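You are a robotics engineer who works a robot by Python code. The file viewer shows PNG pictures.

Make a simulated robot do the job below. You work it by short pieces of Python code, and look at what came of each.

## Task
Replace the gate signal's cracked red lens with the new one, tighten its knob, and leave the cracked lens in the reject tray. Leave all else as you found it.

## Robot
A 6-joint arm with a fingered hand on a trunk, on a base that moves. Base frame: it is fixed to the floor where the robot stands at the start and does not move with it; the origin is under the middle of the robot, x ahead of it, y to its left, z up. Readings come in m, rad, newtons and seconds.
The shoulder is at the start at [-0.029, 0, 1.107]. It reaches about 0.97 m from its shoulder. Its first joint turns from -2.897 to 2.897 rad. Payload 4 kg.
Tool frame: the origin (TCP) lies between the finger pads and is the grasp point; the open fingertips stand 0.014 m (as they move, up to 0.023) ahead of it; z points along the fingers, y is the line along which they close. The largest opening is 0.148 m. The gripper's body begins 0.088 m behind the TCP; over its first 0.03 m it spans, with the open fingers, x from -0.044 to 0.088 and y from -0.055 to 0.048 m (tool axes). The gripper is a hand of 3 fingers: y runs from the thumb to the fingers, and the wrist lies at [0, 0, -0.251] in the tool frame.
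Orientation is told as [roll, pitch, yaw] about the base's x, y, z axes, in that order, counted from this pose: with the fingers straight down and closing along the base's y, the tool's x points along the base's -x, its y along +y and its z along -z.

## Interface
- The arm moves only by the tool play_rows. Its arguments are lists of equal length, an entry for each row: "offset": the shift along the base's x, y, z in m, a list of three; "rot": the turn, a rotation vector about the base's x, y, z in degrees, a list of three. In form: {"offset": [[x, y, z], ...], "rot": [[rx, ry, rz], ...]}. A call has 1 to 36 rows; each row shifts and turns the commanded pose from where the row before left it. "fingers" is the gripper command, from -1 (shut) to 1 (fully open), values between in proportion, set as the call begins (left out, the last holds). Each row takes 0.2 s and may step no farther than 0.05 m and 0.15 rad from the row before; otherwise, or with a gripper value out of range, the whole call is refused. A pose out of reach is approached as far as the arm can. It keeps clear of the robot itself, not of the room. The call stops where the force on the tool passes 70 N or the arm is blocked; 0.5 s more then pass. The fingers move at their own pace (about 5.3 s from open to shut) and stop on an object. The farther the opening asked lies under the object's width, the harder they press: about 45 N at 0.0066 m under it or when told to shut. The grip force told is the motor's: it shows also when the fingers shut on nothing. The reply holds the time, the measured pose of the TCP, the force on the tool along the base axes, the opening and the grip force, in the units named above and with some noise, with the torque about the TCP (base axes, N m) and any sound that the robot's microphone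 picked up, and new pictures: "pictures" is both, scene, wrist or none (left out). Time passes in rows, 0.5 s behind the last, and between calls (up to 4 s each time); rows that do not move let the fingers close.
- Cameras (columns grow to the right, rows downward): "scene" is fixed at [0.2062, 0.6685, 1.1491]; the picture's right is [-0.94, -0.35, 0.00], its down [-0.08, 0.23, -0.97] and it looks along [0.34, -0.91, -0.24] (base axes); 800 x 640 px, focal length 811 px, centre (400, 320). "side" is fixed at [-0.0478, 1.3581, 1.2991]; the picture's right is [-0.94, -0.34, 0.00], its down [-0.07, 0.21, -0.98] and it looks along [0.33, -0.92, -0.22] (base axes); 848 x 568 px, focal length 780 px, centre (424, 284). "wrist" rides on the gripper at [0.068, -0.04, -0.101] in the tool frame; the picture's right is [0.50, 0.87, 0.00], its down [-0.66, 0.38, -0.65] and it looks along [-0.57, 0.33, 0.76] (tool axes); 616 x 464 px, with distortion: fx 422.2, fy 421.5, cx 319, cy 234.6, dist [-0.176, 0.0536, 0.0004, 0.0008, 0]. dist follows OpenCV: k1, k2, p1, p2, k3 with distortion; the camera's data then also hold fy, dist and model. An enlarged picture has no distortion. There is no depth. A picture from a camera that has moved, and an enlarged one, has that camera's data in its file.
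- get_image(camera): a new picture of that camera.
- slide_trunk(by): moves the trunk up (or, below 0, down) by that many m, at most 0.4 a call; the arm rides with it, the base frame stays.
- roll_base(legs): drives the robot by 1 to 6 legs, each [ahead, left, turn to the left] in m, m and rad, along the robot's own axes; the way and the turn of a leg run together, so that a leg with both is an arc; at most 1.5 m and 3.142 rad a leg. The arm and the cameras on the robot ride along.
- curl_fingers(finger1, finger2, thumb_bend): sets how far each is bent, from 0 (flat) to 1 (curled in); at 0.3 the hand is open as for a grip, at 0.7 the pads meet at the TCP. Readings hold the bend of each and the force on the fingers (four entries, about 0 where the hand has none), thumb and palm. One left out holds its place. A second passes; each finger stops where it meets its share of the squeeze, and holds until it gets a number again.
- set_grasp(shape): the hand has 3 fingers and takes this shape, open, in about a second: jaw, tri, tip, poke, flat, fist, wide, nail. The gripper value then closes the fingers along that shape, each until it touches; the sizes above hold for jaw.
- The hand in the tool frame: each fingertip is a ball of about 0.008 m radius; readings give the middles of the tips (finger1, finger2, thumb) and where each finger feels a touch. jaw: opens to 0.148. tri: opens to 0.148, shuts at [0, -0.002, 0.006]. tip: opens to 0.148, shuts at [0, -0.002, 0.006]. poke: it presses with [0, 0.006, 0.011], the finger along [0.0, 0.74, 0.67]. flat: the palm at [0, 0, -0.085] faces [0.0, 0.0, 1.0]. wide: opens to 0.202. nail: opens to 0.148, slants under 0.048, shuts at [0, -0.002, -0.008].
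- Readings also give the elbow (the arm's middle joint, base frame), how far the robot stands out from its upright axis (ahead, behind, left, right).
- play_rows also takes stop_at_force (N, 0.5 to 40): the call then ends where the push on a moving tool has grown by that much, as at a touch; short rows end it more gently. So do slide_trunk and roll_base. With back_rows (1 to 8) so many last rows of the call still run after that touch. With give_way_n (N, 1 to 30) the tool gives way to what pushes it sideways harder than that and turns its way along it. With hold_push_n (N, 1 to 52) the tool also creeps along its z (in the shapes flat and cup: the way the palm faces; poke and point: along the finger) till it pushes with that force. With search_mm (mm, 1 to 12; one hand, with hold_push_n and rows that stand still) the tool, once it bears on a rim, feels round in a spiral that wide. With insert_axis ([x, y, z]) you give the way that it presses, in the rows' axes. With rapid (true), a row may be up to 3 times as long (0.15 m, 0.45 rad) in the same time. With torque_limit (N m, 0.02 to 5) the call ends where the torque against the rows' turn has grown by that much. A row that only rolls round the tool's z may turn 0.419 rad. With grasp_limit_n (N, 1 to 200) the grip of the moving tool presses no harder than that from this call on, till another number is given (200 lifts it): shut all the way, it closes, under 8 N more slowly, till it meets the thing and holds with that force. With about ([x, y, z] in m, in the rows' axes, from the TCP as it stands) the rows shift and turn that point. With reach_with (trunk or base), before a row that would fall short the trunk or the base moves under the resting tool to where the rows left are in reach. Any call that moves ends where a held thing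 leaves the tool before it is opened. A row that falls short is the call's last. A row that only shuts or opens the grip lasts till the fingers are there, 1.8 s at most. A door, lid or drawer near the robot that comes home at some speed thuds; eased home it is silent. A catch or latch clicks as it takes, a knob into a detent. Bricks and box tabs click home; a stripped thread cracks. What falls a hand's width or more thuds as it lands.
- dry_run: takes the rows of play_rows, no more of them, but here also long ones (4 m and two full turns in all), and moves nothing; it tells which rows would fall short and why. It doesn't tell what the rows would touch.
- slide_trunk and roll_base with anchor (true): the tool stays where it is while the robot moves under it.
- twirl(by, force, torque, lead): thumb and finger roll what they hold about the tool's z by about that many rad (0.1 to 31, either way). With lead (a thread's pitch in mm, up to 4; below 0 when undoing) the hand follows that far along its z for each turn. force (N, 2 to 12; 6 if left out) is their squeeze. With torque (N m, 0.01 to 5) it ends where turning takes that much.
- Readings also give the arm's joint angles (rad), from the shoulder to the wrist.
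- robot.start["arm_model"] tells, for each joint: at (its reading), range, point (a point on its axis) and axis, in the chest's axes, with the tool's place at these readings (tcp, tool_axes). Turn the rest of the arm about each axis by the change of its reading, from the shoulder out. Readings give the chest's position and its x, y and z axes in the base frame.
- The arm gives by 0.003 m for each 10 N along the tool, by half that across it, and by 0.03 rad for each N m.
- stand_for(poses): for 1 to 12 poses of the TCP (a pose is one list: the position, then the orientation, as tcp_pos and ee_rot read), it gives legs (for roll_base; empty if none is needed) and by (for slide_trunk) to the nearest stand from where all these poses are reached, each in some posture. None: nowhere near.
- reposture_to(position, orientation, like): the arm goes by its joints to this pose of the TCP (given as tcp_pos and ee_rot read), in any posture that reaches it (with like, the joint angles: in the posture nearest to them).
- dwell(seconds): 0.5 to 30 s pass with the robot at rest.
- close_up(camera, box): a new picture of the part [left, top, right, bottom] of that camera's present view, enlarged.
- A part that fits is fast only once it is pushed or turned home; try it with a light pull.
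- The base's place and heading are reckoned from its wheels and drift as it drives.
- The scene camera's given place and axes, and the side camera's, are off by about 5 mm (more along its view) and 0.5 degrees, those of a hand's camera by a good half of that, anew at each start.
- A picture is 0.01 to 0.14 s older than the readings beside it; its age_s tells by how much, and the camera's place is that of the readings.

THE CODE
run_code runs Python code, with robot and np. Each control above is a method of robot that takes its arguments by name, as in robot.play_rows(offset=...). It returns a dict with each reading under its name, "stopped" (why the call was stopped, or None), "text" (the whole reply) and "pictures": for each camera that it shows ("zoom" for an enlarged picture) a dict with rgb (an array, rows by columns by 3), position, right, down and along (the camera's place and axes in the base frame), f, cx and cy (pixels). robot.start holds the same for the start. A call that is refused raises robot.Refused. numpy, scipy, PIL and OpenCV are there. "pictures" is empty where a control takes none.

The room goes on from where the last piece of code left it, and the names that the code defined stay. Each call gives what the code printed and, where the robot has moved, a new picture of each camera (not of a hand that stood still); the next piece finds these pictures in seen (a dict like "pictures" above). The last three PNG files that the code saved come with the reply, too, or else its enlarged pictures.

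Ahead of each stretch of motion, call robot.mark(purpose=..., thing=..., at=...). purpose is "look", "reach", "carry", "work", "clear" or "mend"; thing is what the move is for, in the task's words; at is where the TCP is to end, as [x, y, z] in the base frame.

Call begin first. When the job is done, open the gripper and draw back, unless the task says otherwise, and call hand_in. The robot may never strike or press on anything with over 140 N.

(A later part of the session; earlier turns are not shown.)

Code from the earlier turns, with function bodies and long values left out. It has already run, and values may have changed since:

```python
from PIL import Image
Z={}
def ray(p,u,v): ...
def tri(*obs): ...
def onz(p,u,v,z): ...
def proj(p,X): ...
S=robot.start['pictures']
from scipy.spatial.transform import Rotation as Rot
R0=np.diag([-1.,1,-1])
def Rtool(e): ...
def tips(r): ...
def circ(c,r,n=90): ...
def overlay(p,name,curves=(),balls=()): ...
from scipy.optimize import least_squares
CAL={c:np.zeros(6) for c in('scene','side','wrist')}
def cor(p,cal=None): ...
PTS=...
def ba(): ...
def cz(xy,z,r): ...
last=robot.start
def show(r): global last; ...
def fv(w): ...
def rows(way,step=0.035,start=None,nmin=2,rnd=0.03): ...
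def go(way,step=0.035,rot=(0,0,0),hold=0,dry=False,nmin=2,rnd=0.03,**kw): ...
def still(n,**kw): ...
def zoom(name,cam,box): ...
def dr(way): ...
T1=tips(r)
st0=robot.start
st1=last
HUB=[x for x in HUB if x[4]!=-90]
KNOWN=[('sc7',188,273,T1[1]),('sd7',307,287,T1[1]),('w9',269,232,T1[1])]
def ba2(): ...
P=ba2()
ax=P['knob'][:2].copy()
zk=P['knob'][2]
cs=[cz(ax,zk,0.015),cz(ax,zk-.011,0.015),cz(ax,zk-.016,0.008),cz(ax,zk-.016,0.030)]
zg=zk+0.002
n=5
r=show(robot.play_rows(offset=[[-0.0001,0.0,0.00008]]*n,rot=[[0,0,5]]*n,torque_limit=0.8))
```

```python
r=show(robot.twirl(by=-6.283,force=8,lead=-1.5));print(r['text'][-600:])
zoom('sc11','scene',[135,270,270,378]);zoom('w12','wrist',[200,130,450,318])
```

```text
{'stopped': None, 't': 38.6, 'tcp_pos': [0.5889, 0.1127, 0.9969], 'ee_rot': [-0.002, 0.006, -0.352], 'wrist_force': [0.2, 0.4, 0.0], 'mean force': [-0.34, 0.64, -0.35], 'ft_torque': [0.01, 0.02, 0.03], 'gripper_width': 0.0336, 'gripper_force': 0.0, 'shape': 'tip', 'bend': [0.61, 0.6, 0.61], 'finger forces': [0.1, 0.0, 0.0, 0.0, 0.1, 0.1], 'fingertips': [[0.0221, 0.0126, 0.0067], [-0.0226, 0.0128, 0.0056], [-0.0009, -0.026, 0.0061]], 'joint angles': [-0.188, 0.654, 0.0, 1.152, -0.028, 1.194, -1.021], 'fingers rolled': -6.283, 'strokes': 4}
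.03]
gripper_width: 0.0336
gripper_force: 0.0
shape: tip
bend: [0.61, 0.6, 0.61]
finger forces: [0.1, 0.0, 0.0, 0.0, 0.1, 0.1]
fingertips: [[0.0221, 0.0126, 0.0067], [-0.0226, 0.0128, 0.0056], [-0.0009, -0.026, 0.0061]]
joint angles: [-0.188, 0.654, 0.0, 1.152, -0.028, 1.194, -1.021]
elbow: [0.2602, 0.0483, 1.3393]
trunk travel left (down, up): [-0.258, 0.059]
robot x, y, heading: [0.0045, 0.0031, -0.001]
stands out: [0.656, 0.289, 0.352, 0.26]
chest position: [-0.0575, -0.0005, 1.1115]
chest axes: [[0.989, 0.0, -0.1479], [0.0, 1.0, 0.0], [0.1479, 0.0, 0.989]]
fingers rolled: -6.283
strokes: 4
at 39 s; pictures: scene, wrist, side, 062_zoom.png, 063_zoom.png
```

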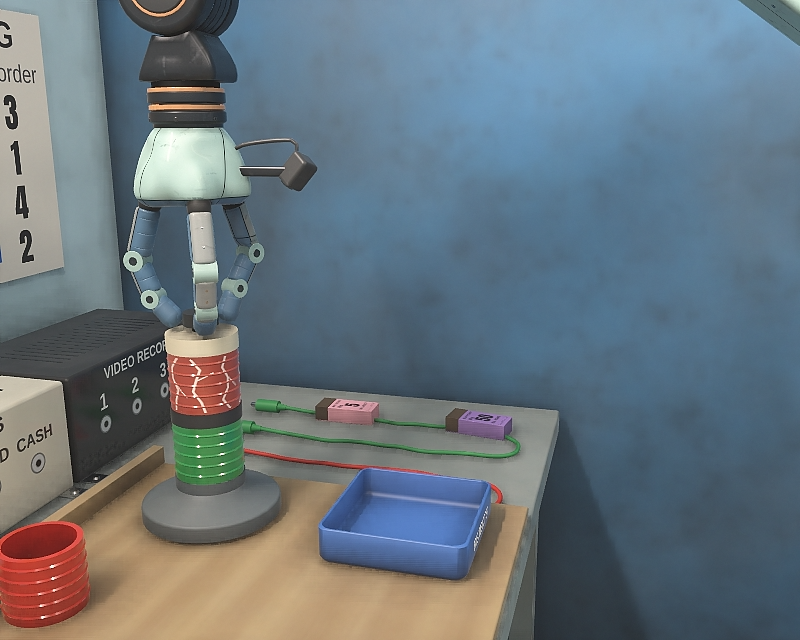

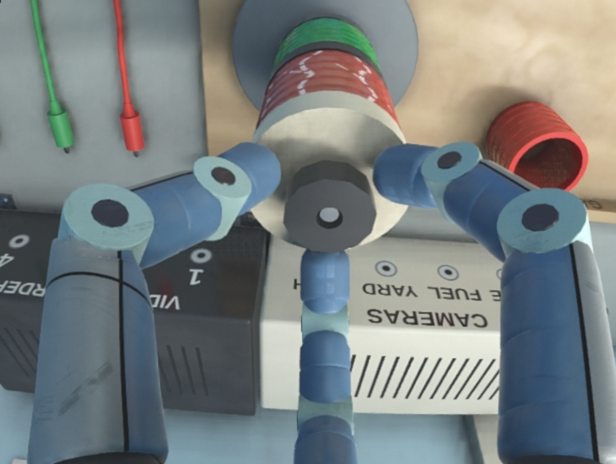

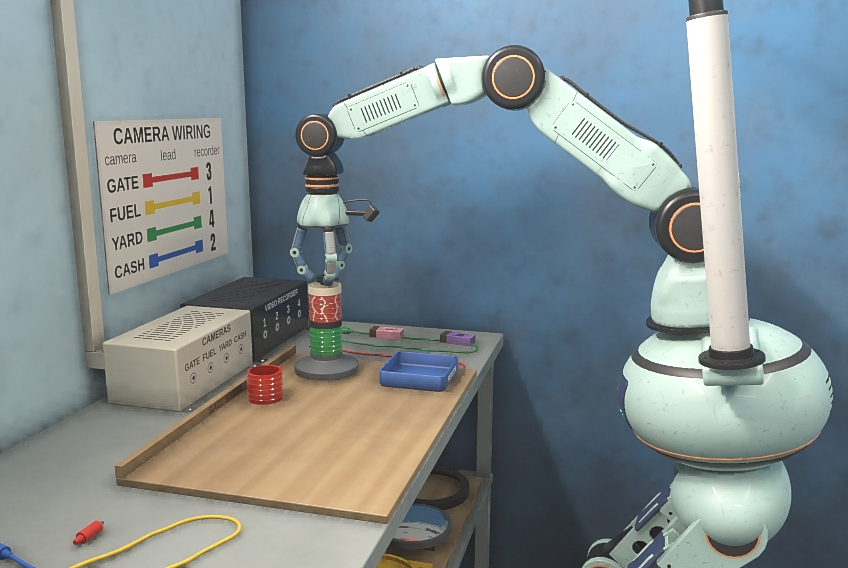

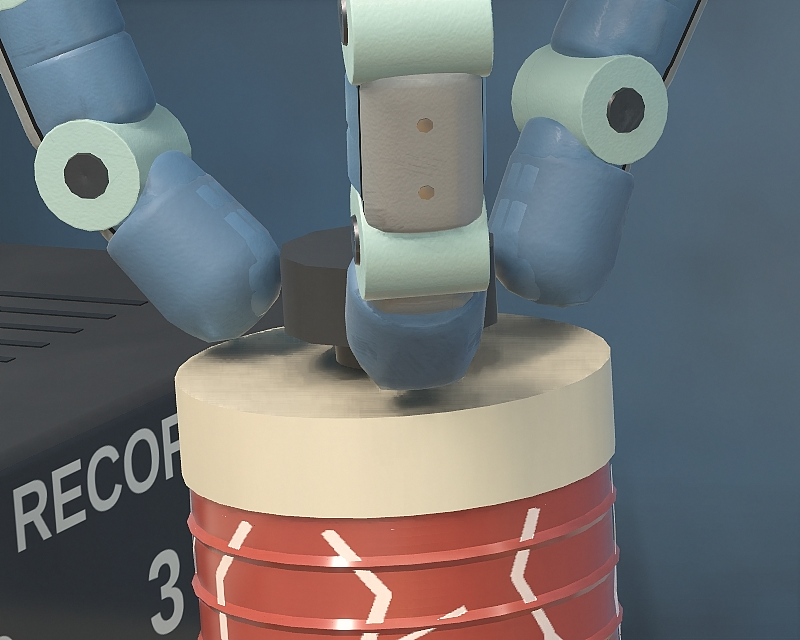

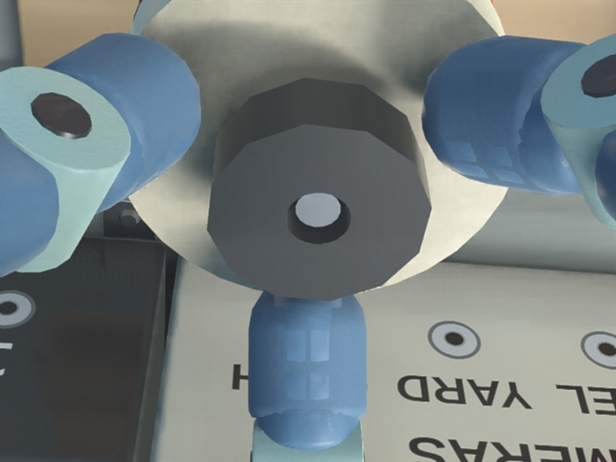

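```python
def camT(p):
    A=np.stack([p['right'],p['down'],p['along']],1);return A,np.array(p['position'])
A1,p1=camT(Z['w8']);R1=Rtool(st1['ee_rot'])
Rct=A1.T@R1;tct=A1.T@(np.array(st1['tcp_pos'])-p1)
def tcp_from_cam(p):
    A,q=camT(p);return q+A@tct,Rot.from_matrix(A@Rct@R0).as_euler('xyz')
for k,u,v,z in[('w0',0,0,0),('w8',295.5,318.5,zk),('w10',318,219,zk),('w11',319,215,zk+.0001),('w12',319,217.5,zk+.0013)]:
    print(k,tcp_from_cam(Z[k]),onz(cor(Z[k]),u,v,z))
for k in('sc9','sc11'):
    g=Z[k]['rgb'].astype(float).mean(2)
    print(k,np.round(g[335:362,300:320].mean(1)))
a=np.hstack([Z[k]['rgb'][210:390,260:360] for k in('sc9','sc11')]+[Z['sc2']['rgb'][210-118:390-118,260:360]])
Image.fromarray(np.clip(a*1.8,0,255).astype(np.uint8)).resize((1200,720),Image.BICUBIC).save('a.png')
```

```text
w0 (array([ 0.2949, -0.1817,  1.1527]), array([-0.0021,  0.0001,  0.0013])) [ 0.8491 -0.9473  0.    ]
w8 (array([0.5874, 0.1129, 1.0261]), array([ 0.   , -0.001, -0.001])) [0.5896 0.1141 0.9937]
w10 (array([0.5896, 0.1134, 0.9951]), array([-0.0051, -0.0009, -0.7798])) [0.5898 0.1139 0.9937]
w11 (array([0.589 , 0.1148, 0.9953]), array([-0.002 , -0.0005, -0.3477])) [0.5883 0.1154 0.9938]
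w12 (array([0.59  , 0.1139, 0.9964]), array([-0.0006,  0.0042, -0.3522])) [0.5896 0.1146 0.995 ]
sc9 [70. 70. 70. 70. 70. 70. 70. 70. 70. 70. 70. 70. 70. 69. 66. 63. 60. 60.
 56. 55. 56. 61. 64. 69. 76. 79. 85.]
sc11 [ 70.  70.  70.  70.  70.  71.  71.  73.  75. 104.  98. 106. 107. 109.
 124. 119. 132. 121. 130. 123. 130. 126. 125. 122. 124. 120. 120.]
at 39 s; pictures: a.png
```

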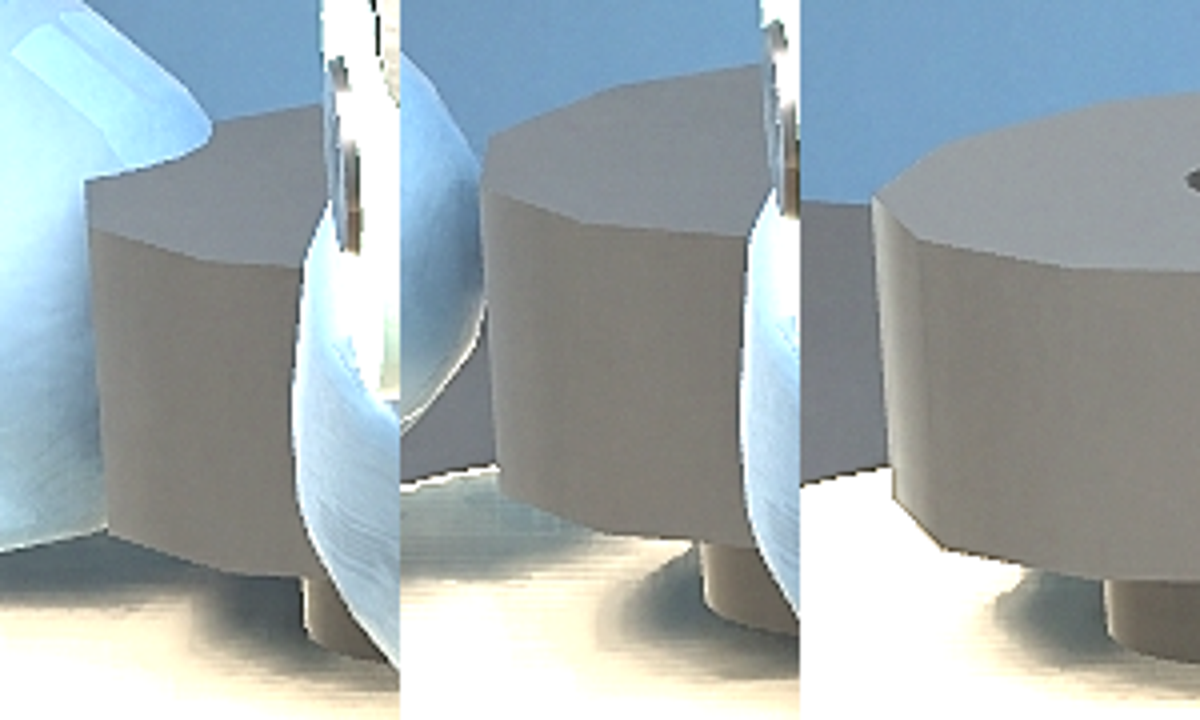

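```python
def spin(deg,dz=0,pre=0,post=0,dxy=(0,0),dzend=0,mx=22.,**kw):
    n=int(np.ceil(abs(deg)/mx))+1
    v=np.ones(n);v[0]=v[-1]=0.5;v/=v.sum()
    o=[[dxy[0]*w,dxy[1]*w,dz*w] for w in v]
    for i in(-1,-2): o[i][2]+=dzend/2
    o=[[0,0,0]]*pre+o+[[0,0,0]]*post
    ro=[[0,0,0]]*pre+[[0,0,deg*w] for w in v]+[[0,0,0]]*post
    return robot.play_rows(offset=o,rot=ro,**kw)
def brief(r,tag=''):
    global last
    last=r
    ex={k:r[k] for k in r if k not in('pictures','text','elbow','stands out','chest axes','chest position','robot x, y, heading','trunk travel left (down, up)','t','tcp_pos','ee_rot','wrist_force','mean force','ft_torque','gripper_width','gripper_force','shape','bend','finger forces','fingertips','touch','joint angles',"joints allow a turn about the tool's z of") and r[k] is not None}
    print(tag,'t',r['t'],r['tcp_pos'],r['ee_rot'],'F',r['wrist_force'],'mean',r.get('mean force'),'T',r['ft_torque'],'w',r['gripper_width'],'g',r['gripper_force'],r['finger forces'],'j7',r['joint angles'][-1],ex)
    return r
def hold(n,**kw): return robot.play_rows(offset=[[0,0,0]]*n,rot=[[0,0,0]]*n,**kw)
turns=(20+360)/360
robot.mark(purpose='work',thing='knob',at=[ax[0],ax[1],0.999])
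brief(spin(-np.degrees(2.86-last['joint angles'][-1]),pre=1,fingers=fv(0.040)),'rewind')
brief(hold(2,fingers=-1,grasp_limit_n=12),'grip')
r=brief(spin(327,dz=0.00114,dzend=0.0012,post=3,torque_limit=0.3),'stroke');turns+=327/360
zoom('sc12','scene',[135,270,270,378]);zoom('w13','wrist',[200,130,450,318])
```

```text
rewind t 41.9 [0.5889, 0.1125, 0.9972] [0.0, 0.001, 2.053] F [-0.3, -0.4, -1.0] mean None T [0.0, -0.01, -0.01] w 0.0376 g 0.1 [0.0, 0.1, 0.0, 0.0, 0.0, 0.0] j7 2.859 {}
grip t 43.3 [0.5892, 0.113, 0.9967] [0.0, 0.002, 2.058] F [0.0, 2.3, 0.5] mean [0.28, 0.86, 0.15] T [0.01, -0.02, -0.03] w 0.023 g 8.4 [7.6, 8.3, 0.0, 0.0, 9.1, 0.0] j7 2.855 {}
stroke t 47.2 [0.5899, 0.114, 0.9973] [0.0, 0.006, 1.481] F [-1.3, 2.3, -3.1] mean [-1.05, 2.25, -3.1] T [0.04, 0.01, -0.06] w 0.0213 g 12.4 [11.6, 12.1, 0.0, 0.0, 11.7, 0.0] j7 -2.848 {}
at 47 s; pictures: scene, wrist, side, 068_zoom.png, 069_zoom.png
```

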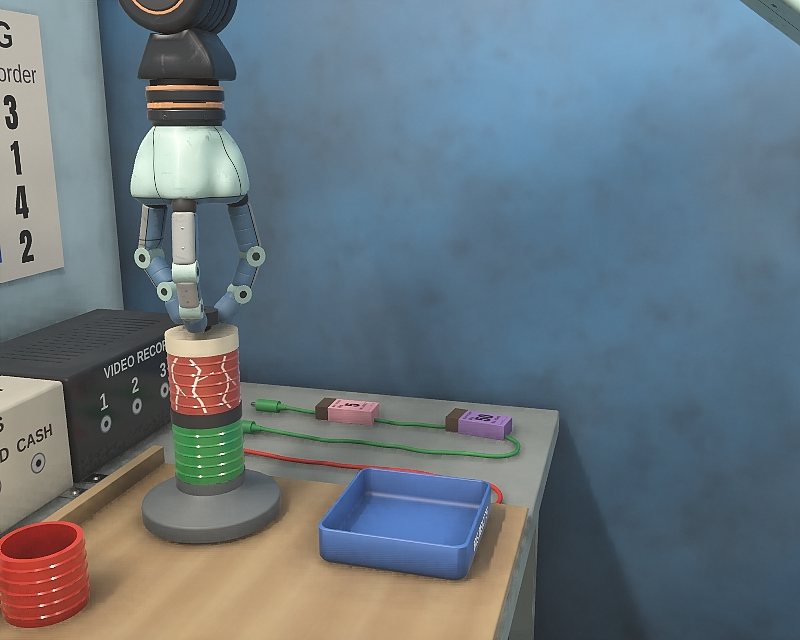

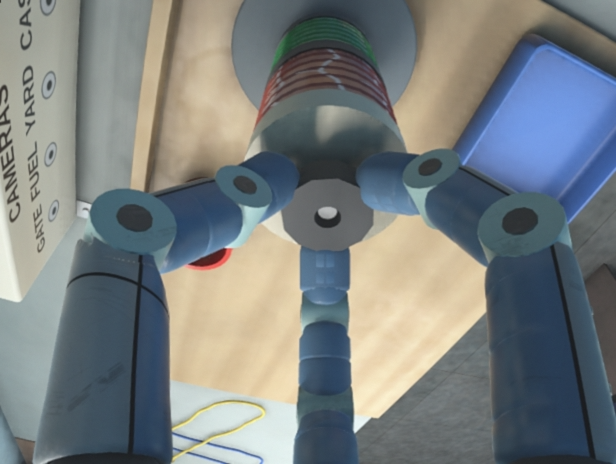

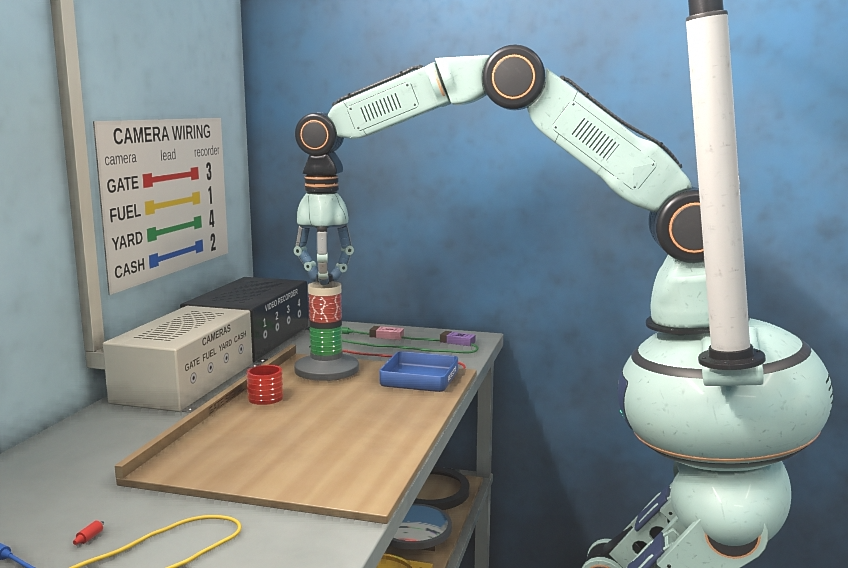

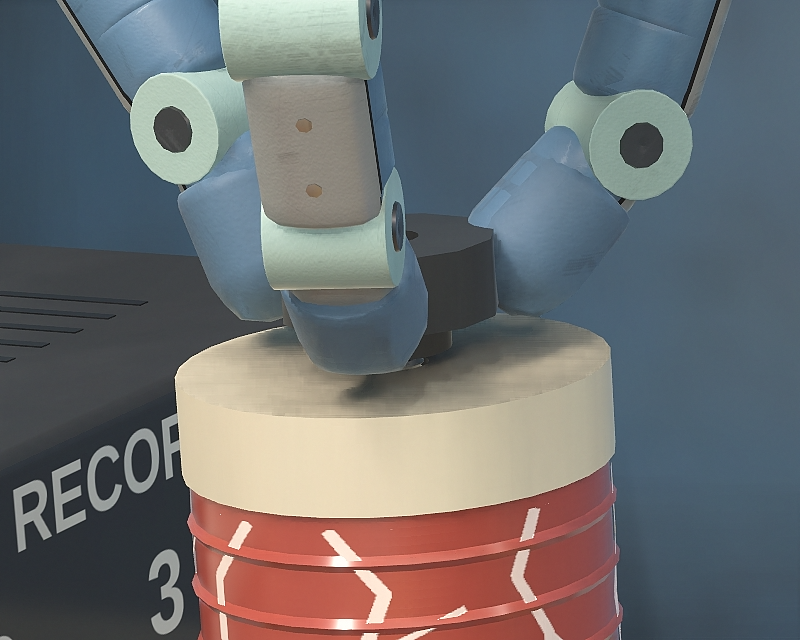

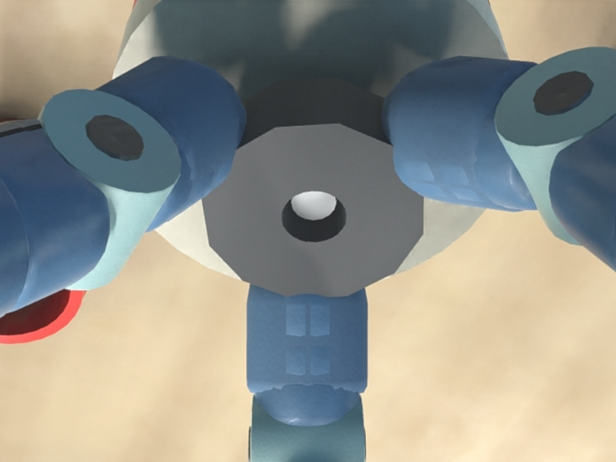

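```python
def undo_cycle(dxy=(0,0),dz=-0.0012):
    global turns
    r=brief(spin(-np.degrees(2.86-last['joint angles'][-1]),dz=dz,dxy=dxy,pre=1,fingers=fv(0.040)),'rewind')
    if r['stopped']: return 'stop'
    r=brief(hold(2,fingers=-1,grasp_limit_n=12),'grip')
    r=brief(spin(327,dz=0.00114,dzend=0.0012,post=3,torque_limit=0.3),'stroke');turns+=327/360
    if r['stopped']: return 'stop'
    if r['mean force'][2]>-1.6: return 'free?'
    if np.hypot(*r['mean force'][:2])>5: return 'side'
robot.mark(purpose='work',thing='knob',at=[ax[0],ax[1],1.002])
for i in range(3):
    s=undo_cycle((0,0.0005) if i==0 else (0,0))
    if s: break
print(s,turns)
zoom('sc13','scene',[135,270,270,378]);zoom('w14','wrist',[200,130,450,318])
```

```text
rewind t 52.1 [0.5901, 0.1126, 0.9979] [-0.002, 0.004, 2.051] F [0.4, 0.1, -0.4] mean None T [0.01, -0.01, 0.01] w 0.0408 g 0.1 [0.0, 0.0, 0.0, 0.0, 0.0, 0.0] j7 2.864 {}
grip t 53.8 [0.5902, 0.1122, 0.9975] [-0.002, 0.004, 2.053] F [-0.3, -0.7, -0.4] mean [0.02, -0.23, 0.02] T [0.03, -0.02, -0.06] w 0.0254 g 9.3 [7.4, 9.2, 0.0, 0.0, 7.9, 0.1] j7 2.861 {}
stroke t 57.8 [0.5891, 0.1126, 0.9986] [0.002, 0.003, 1.479] F [-0.5, -0.2, -2.7] mean [-0.27, -0.55, -2.83] T [-0.01, 0.04, -0.02] w 0.0255 g 11.9 [9.8, 11.9, 0.0, 0.0, 9.0, 0.0] j7 -2.848 {}
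rewind t 62.3 [0.5895, 0.1128, 0.9988] [0.001, 0.009, 2.049] F [-0.4, -0.5, -0.9] mean None T [0.0, -0.02, -0.01] w 0.0396 g 0.0 [0.0, 0.0, 0.0, 0.0, 0.1, 0.0] j7 2.868 {}
grip t 63.8 [0.5902, 0.1139, 0.9968] [-0.002, 0.006, 2.053] F [1.5, 1.1, -0.5] mean [0.62, 0.42, 0.19] T [0.02, -0.02, -0.01] w 0.0229 g 12.1 [10.0, 11.2, 0.1, 0.0, 12.8, 0.1] j7 2.862 {}
stroke t 67.7 [0.5893, 0.1139, 0.999] [-0.003, 0.002, 1.479] F [-1.0, -0.8, -3.1] mean [-0.73, -0.74, -2.9] T [-0.02, -0.02, -0.01] w 0.0223 g 12.4 [9.9, 11.4, 0.0, 0.1, 12.5, 0.0] j7 -2.847 {}
rewind t 72.2 [0.5897, 0.1123, 0.9993] [0.001, 0.003, 2.052] F [-0.6, -0.5, 0.3] mean None T [-0.01, -0.01, 0.01] w 0.0416 g 0.1 [0.0, 0.0, 0.0, 0.1, 0.1, 0.0] j7 2.861 {}
grip t 73.8 [0.5896, 0.1128, 0.9989] [0.0, 0.001, 2.054] F [-0.3, -0.4, -0.3] mean [-0.12, -0.03, -0.09] T [0.0, -0.03, 0.02] w 0.0258 g 11.9 [9.7, 9.5, 0.1, 0.1, 10.9, 0.0] j7 2.857 {}
stroke t 77.8 [0.5884, 0.1134, 1.0019] [0.003, 0.004, 1.474] F [-0.5, 1.6, 0.0] mean [-0.11, 0.85, -0.12] T [0.01, 0.0, 0.0] w 0.0269 g 11.9 [9.3, 9.8, 0.0, 0.0, 11.8, 0.0] j7 -2.847 {}
free? 4.688888888888889
at 78 s; pictures: scene, wrist, side, 080_zoom.png, 081_zoom.png
```

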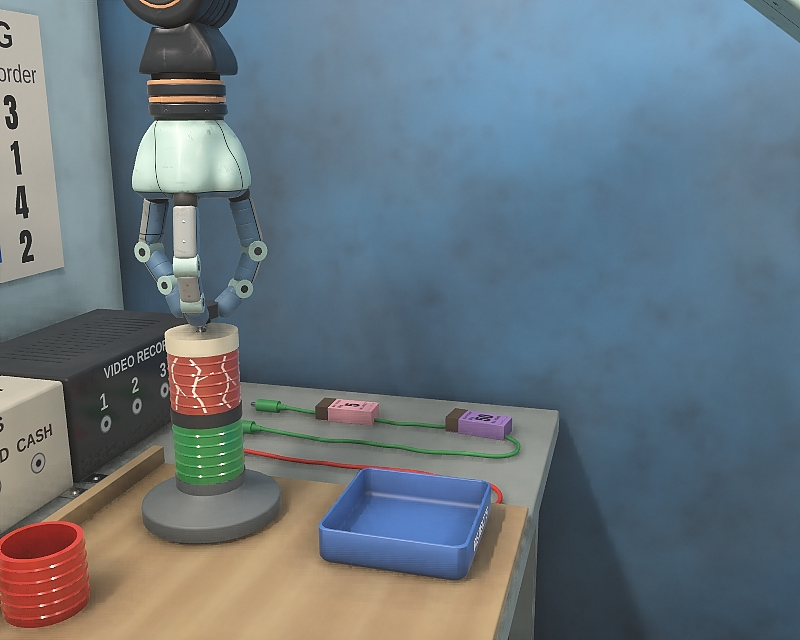

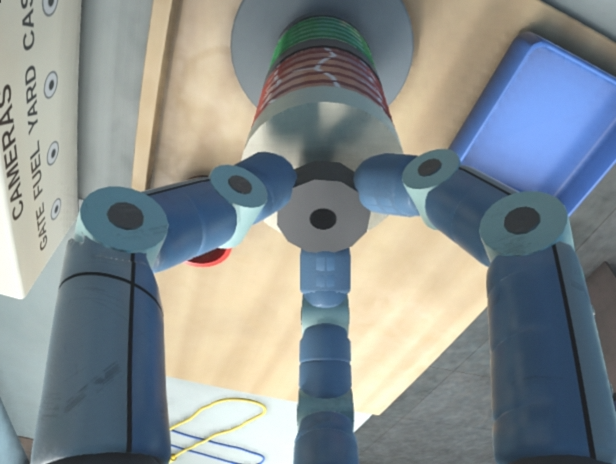

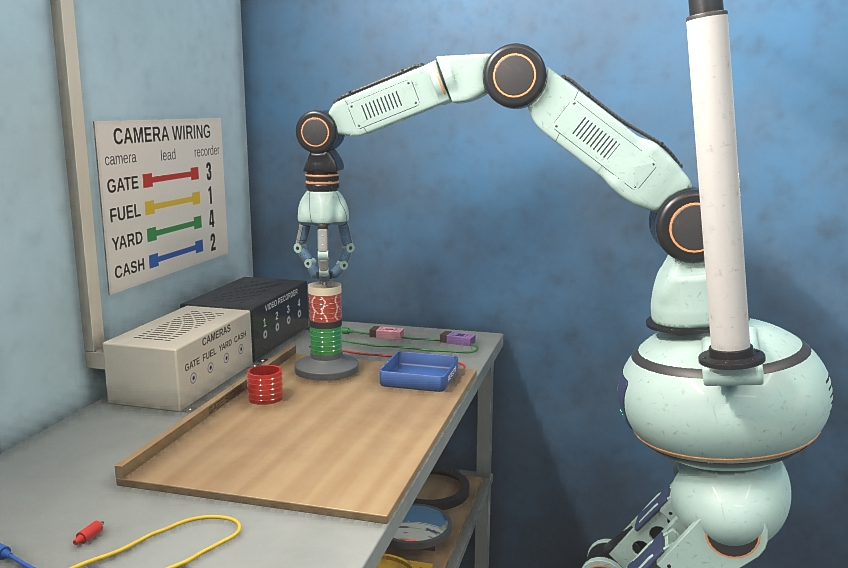

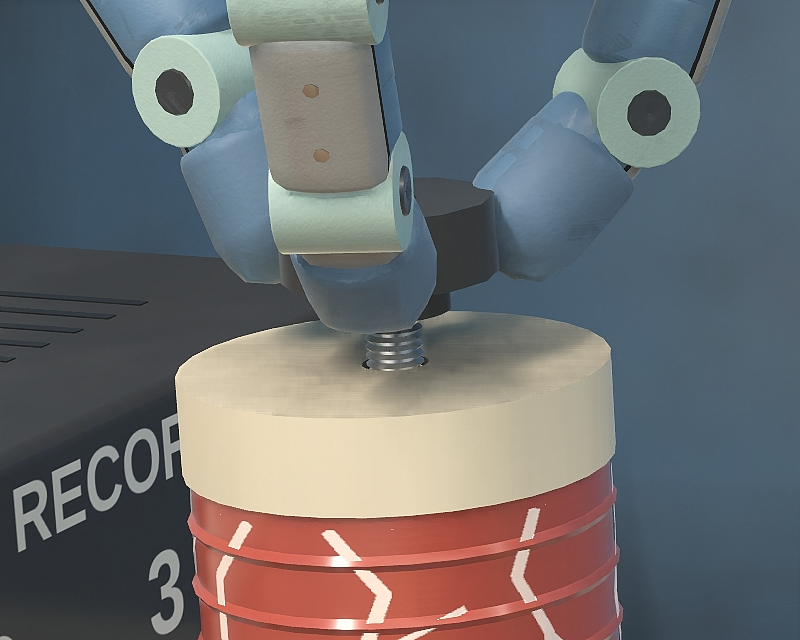

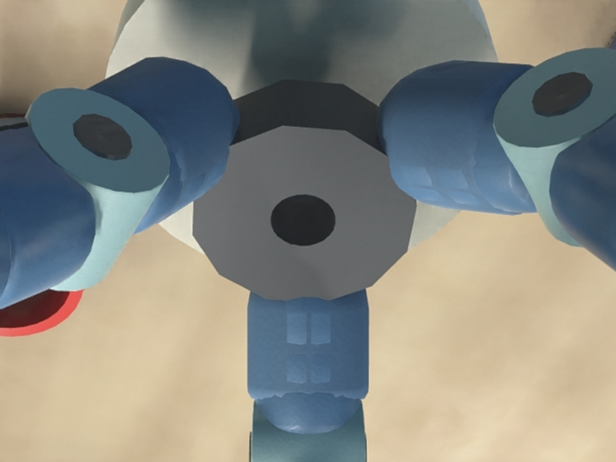

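```python
kp=np.array([0.50,0.225]);zb=0.812
robot.mark(purpose='carry',thing='knob',at=[kp[0],kp[1],zb+0.0167])
r=brief(robot.play_rows(offset=[[0,0,0.002],[0,0,0.003],[0,0,0.004],[0,0,0.005]],rot=[[0,0,0]]*4,stop_at_force=5),'lift')
def go(way,step=0.035,rot=(0,0,0),hold=0,dry=False,nmin=2,rnd=0.03,pre=0,tag='go',**kw):
    off,w=rows(way,step,nmin=nmin,rnd=rnd)
    o=[[0,0,0]]*pre+off.tolist()+[[0,0,0]]*hold;ro=[[0,0,0]]*pre+np.outer(w,rot).tolist()+[[0,0,0]]*hold
    if dry: return robot.dry_run(offset=o,rot=ro)['text']
    return brief(robot.play_rows(offset=o,rot=ro,**kw),tag)
def toyaw(deg): return (0,0,deg-np.degrees(last['ee_rot'][2]))
zoom('sc14','scene',[135,260,270,368])
if not r['stopped'] and r['gripper_width']>0.02 and r['wrist_force'][2]>-1.5:
    p=r['tcp_pos']
    go([[p[0],p[1],1.035],[kp[0],kp[1],1.02],[kp[0],kp[1],zb+0.0167+0.005]],rot=toyaw(30),step=0.03,rnd=0.05)
    u,v=proj(cor(S['scene']),[kp[0],kp[1],zb+0.015])[0]
    zoom('sc15','scene',[u-67,v-64,u+67,v+44]);zoom('w15','wrist',[200,130,450,318])
```

```text
lift t 79.0 [0.5896, 0.1135, 1.0157] [0.001, 0.004, 1.474] F [0.2, -0.8, 0.0] mean None T [0.03, -0.01, 0.0] w 0.027 g 12.0 [9.4, 9.0, 0.1, 0.0, 12.0, 0.0] j7 -2.845 {}
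go t 81.9 [0.499, 0.2249, 0.8339] [-0.006, 0.005, 0.527] F [0.0, 0.0, 0.8] mean None T [0.03, -0.02, 0.0] w 0.027 g 12.3 [9.0, 9.3, 0.1, 0.0, 12.6, 0.0] j7 -1.628 {}
at 82 s; pictures: scene, wrist, side, 084_zoom.png, 086_zoom.png, 087_zoom.png
```

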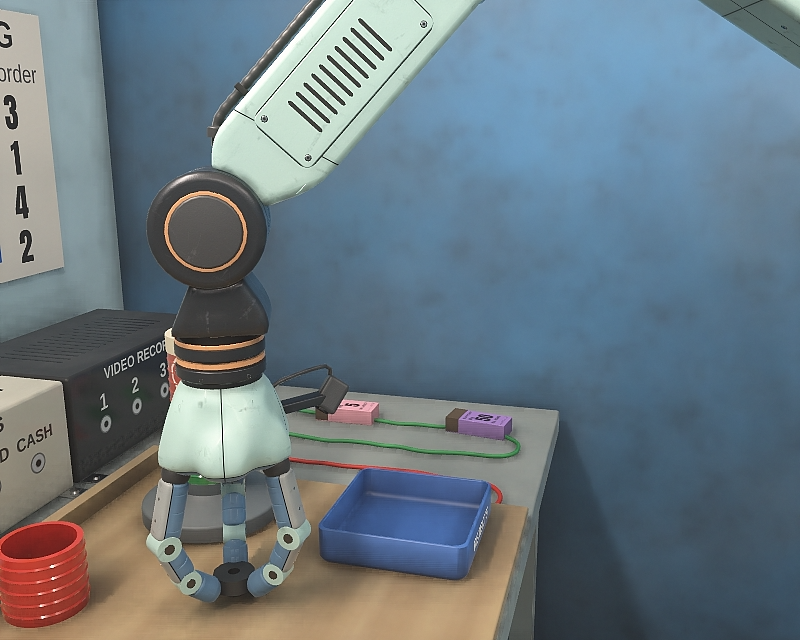

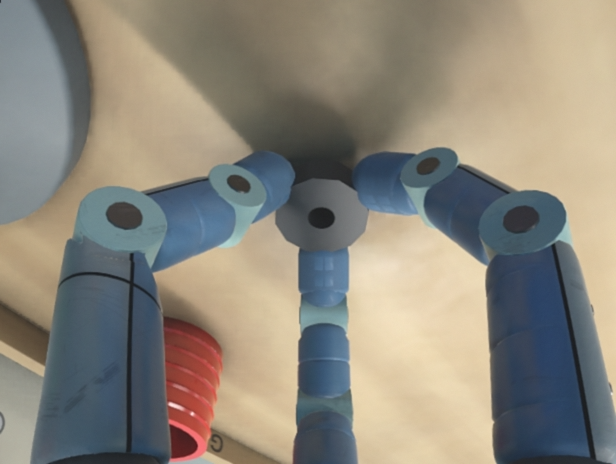

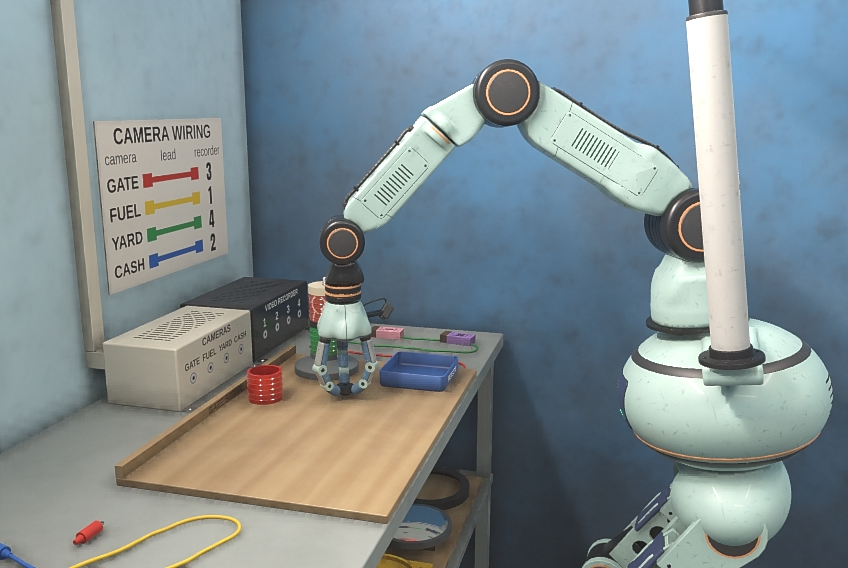

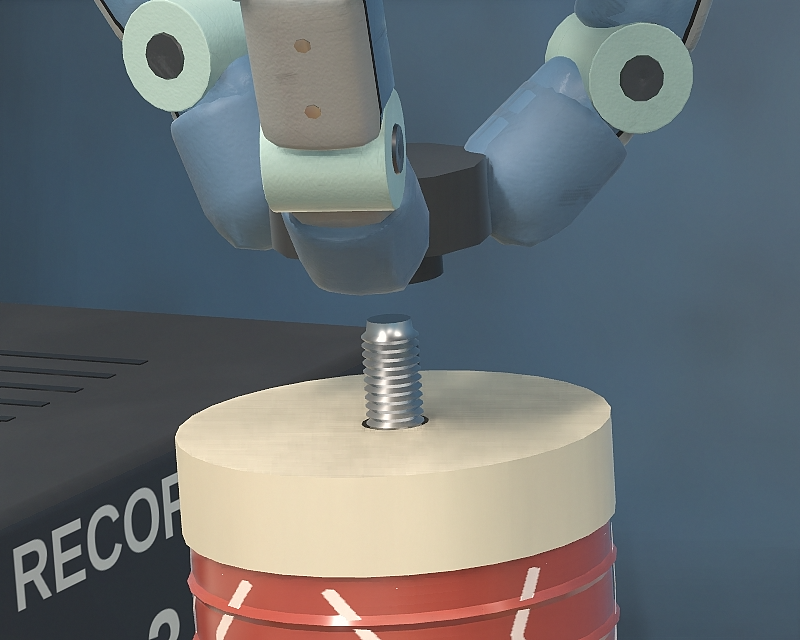

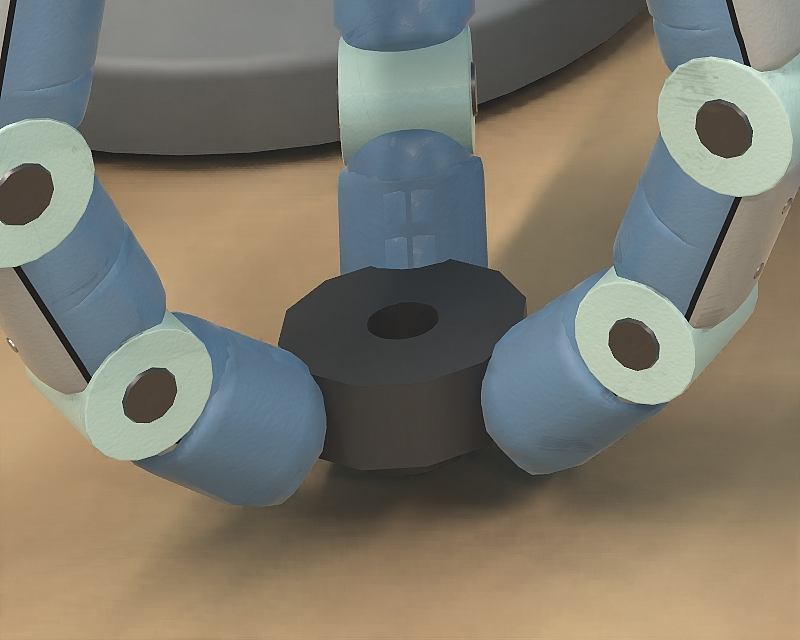

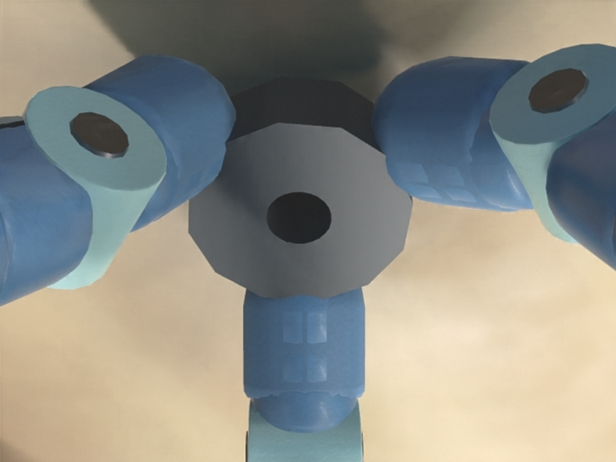

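```python
def down(d,st=0.001,f=2.0,tag='down',**kw):
    n=int(round(d/st))
    return brief(robot.play_rows(offset=[[0,0,-st]]*n,rot=[[0,0,0]]*n,stop_at_force=f,**kw),tag)
r=down(0.009)
zoom('sc16','scene',[u-67,v-64,u+67,v+44])
```

```text
down t 84.3 [0.4991, 0.2246, 0.8282] [-0.006, 0.003, 0.527] F [-0.8, 0.0, 0.9] mean None T [-0.02, -0.02, -0.01] w 0.0269 g 11.9 [9.3, 9.0, 0.0, 0.0, 12.8, 0.0] j7 -1.627 {'stopped': "stopped in row 9: the force on the tool changed by as much as was asked; the commanded pose now lies on the row's line, as far along as the tool got", 'stopped in row 9': "the force on the tool changed by as much as was asked; the commanded pose now lies on the row's line, as far along as the tool got"}
at 84 s; pictures: scene, wrist, side, 090_zoom.png
```

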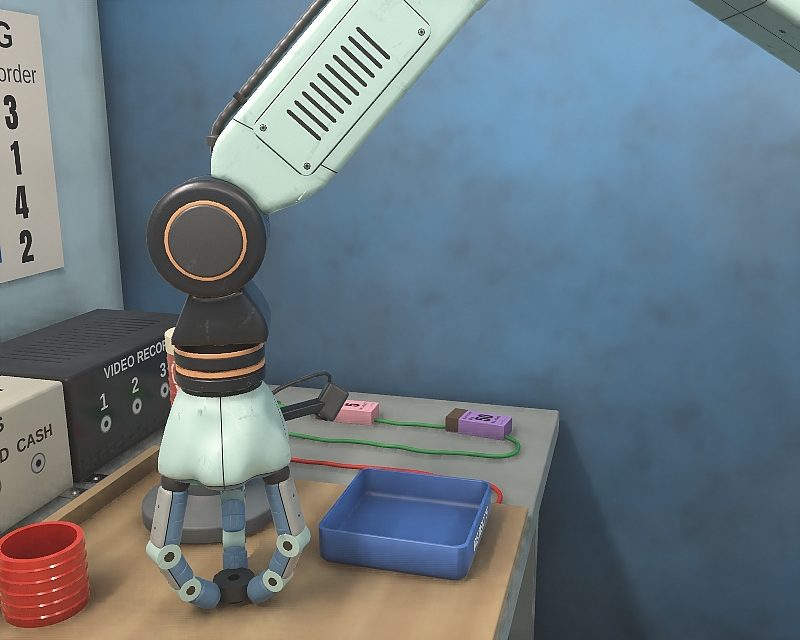

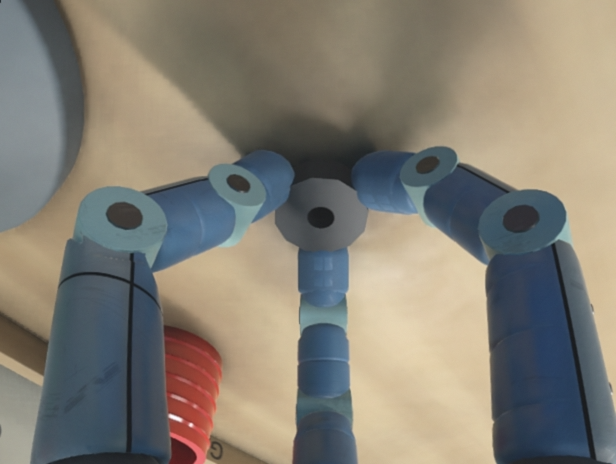

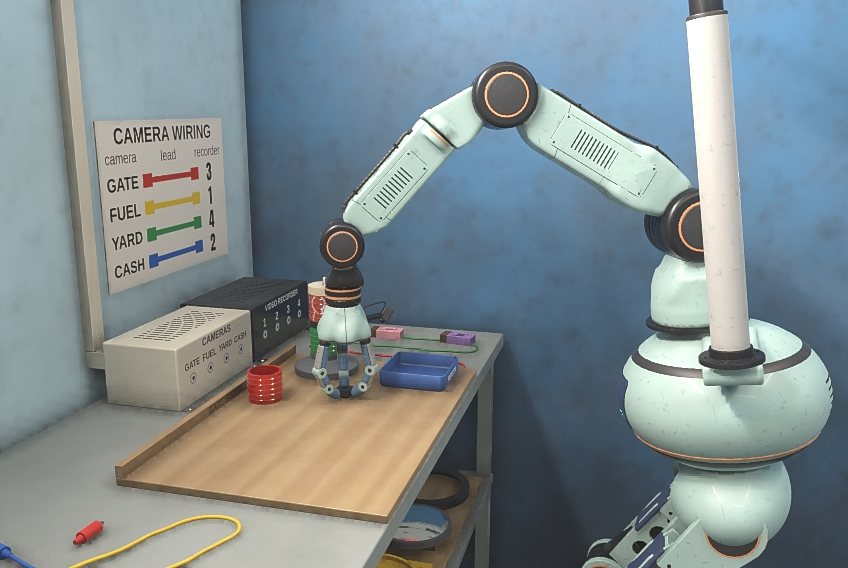

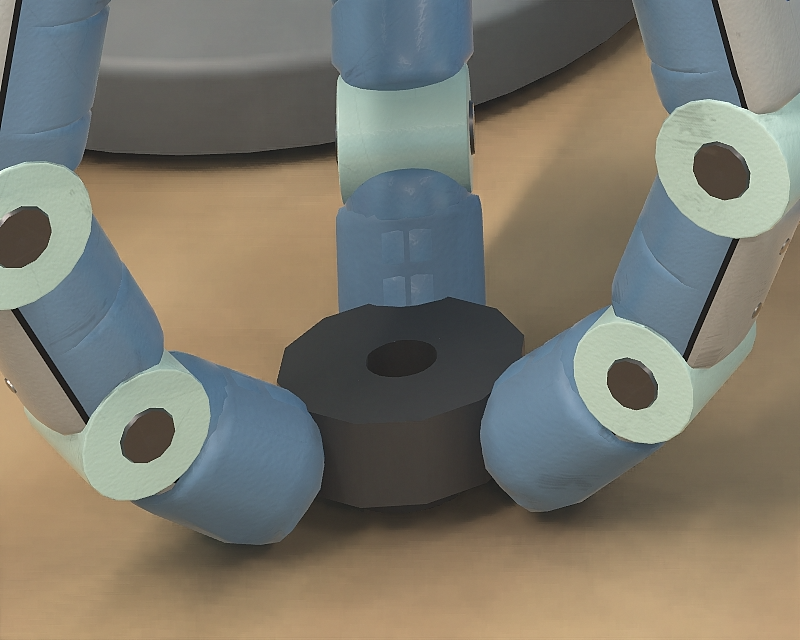

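```python
kpose=np.array(last['tcp_pos'])
robot.mark(purpose='clear',thing='knob',at=list(kpose))
brief(hold(1,fingers=fv(0.042)),'open')
robot.mark(purpose='reach',thing='white cap',at=[ax[0],ax[1],0.979])
p=last['tcp_pos']
go([[p[0],p[1],1.035],[ax[0],ax[1],1.035],[ax[0],ax[1],0.979]],fingers=fv(0.078),step=0.03,rnd=0.05)
zoom('sc17','scene',[u-67,v-64,u+67,v+44]);zoom('sc18','scene',[110,260,290,404]);zoom('w16','wrist',[150,90,500,354])
```

```text
open t 85.4 [0.4991, 0.2246, 0.828] [-0.006, 0.003, 0.527] F [0.9, -0.2, 0.8] mean [0.07, -0.11, 0.38] T [0.01, 0.0, -0.01] w 0.0417 g 0.1 [0.0, 0.0, 0.0, 0.0, 0.0, 0.0] j7 -1.627 {}
go t 88.7 [0.5903, 0.1143, 0.9782] [-0.001, 0.006, 0.526] F [-0.4, 0.3, 0.5] mean None T [-0.02, 0.03, 0.0] w 0.0777 g 0.1 [0.0, 0.0, 0.0, 0.0, 0.0, 0.0] j7 -1.897 {}
at 89 s; pictures: scene, wrist, side, 094_zoom.png, 095_zoom.png, 096_zoom.png
```

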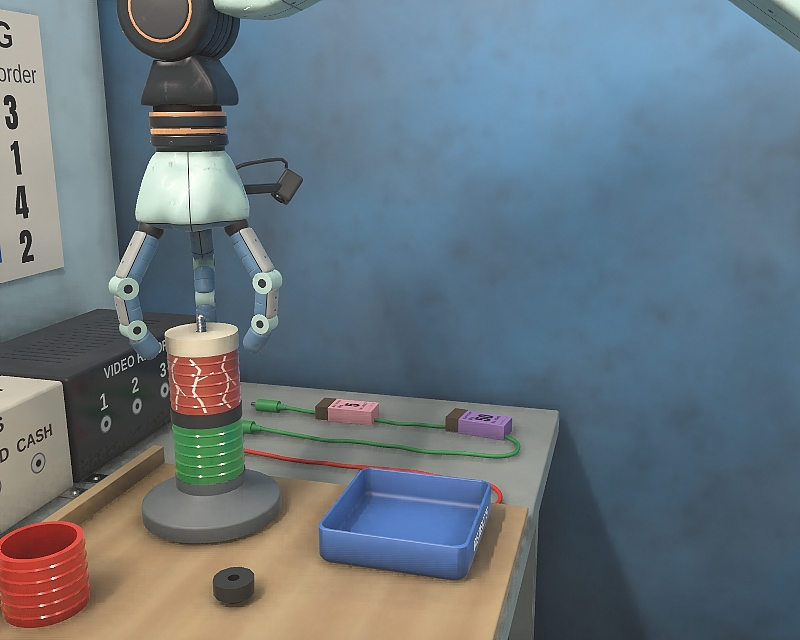

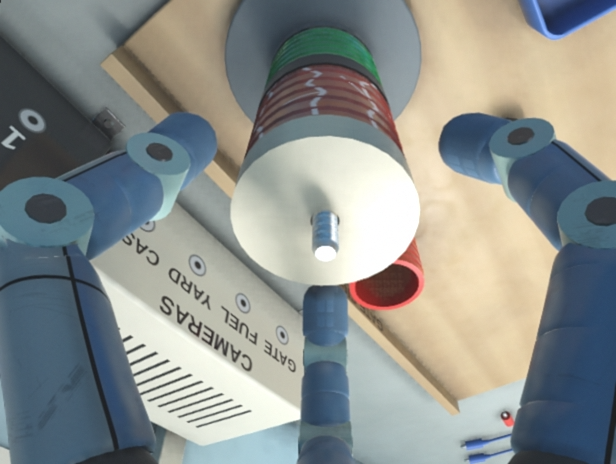

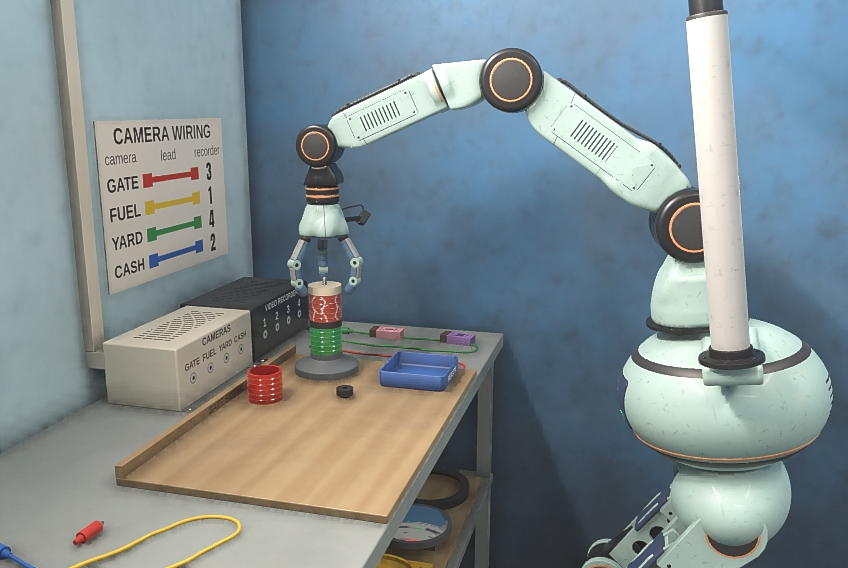

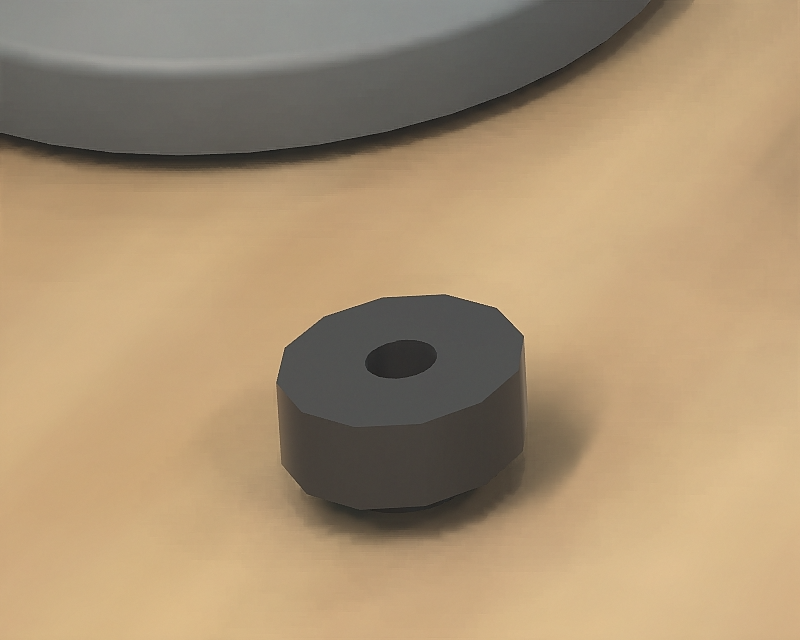

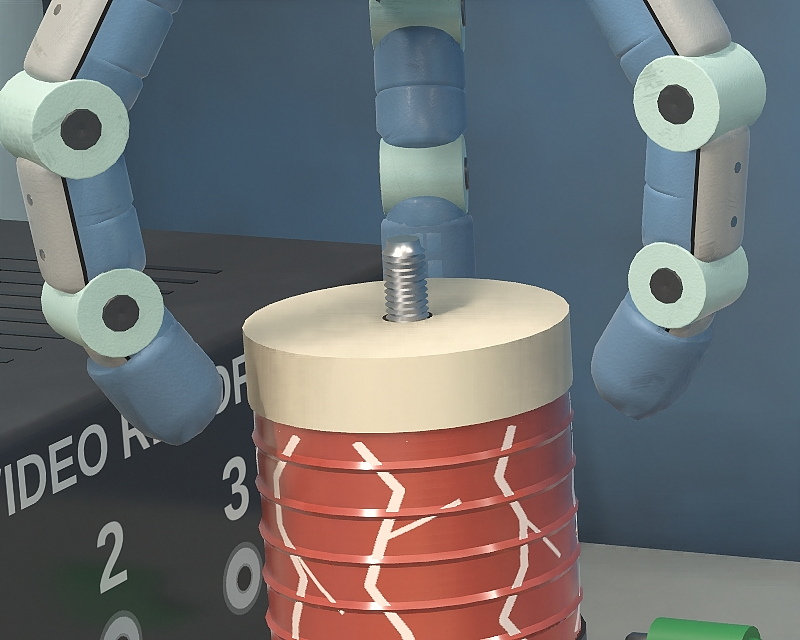

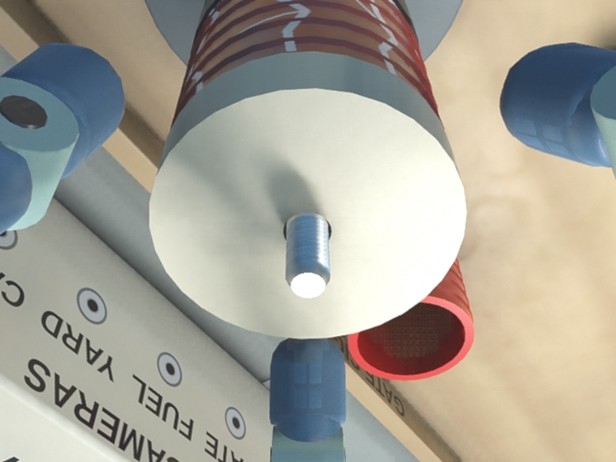

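```python
r=brief(hold(3,fingers=-1,grasp_limit_n=10),'grip');print(r.get('touch'),r['fingertips'])
capgrip=np.array(r['tcp_pos'])
zoom('w17','wrist',[150,90,500,354])
cp=np.array([0.465,0.325])
robot.mark(purpose='carry',thing='white cap',at=[cp[0],cp[1],0.83])
r=brief(robot.play_rows(offset=[[0,0,0.002],[0,0,0.004]]+[[0,0,0.005]]*8,rot=[[0,0,0]]*10,stop_at_force=6),'lift')
zoom('sc19','scene',[110,230,290,374]);zoom('w18','wrist',[150,90,500,354])
```

```text
grip t 90.4 [0.5901, 0.1144, 0.9785] [-0.001, 0.006, 0.526] F [0.1, 0.4, -0.3] mean [0.01, 0.0, -0.08] T [0.03, 0.01, -0.03] w 0.0534 g 10.1 [9.0, 9.0, 0.0, 0.1, 9.3, 0.1] j7 -1.895 {}
[[0.0245, 0.0154, 0.0063], [-0.0255, 0.016, 0.0058], [-0.0007, -0.0288, 0.0054]] [[0.0288, 0.018, 0.006], [-0.0312, 0.018, 0.0063], [0.0, -0.0349, 0.0059]]
lift t 92.9 [0.5917, 0.1152, 1.026] [-0.001, 0.006, 0.526] F [0.1, 0.1, -0.7] mean None T [-0.01, 0.02, -0.02] w 0.0533 g 9.7 [9.0, 9.4, 0.0, 0.0, 9.4, 0.0] j7 -1.895 {}
at 93 s; pictures: scene, wrist, side, 099_zoom.png, 101_zoom.png, 102_zoom.png
```

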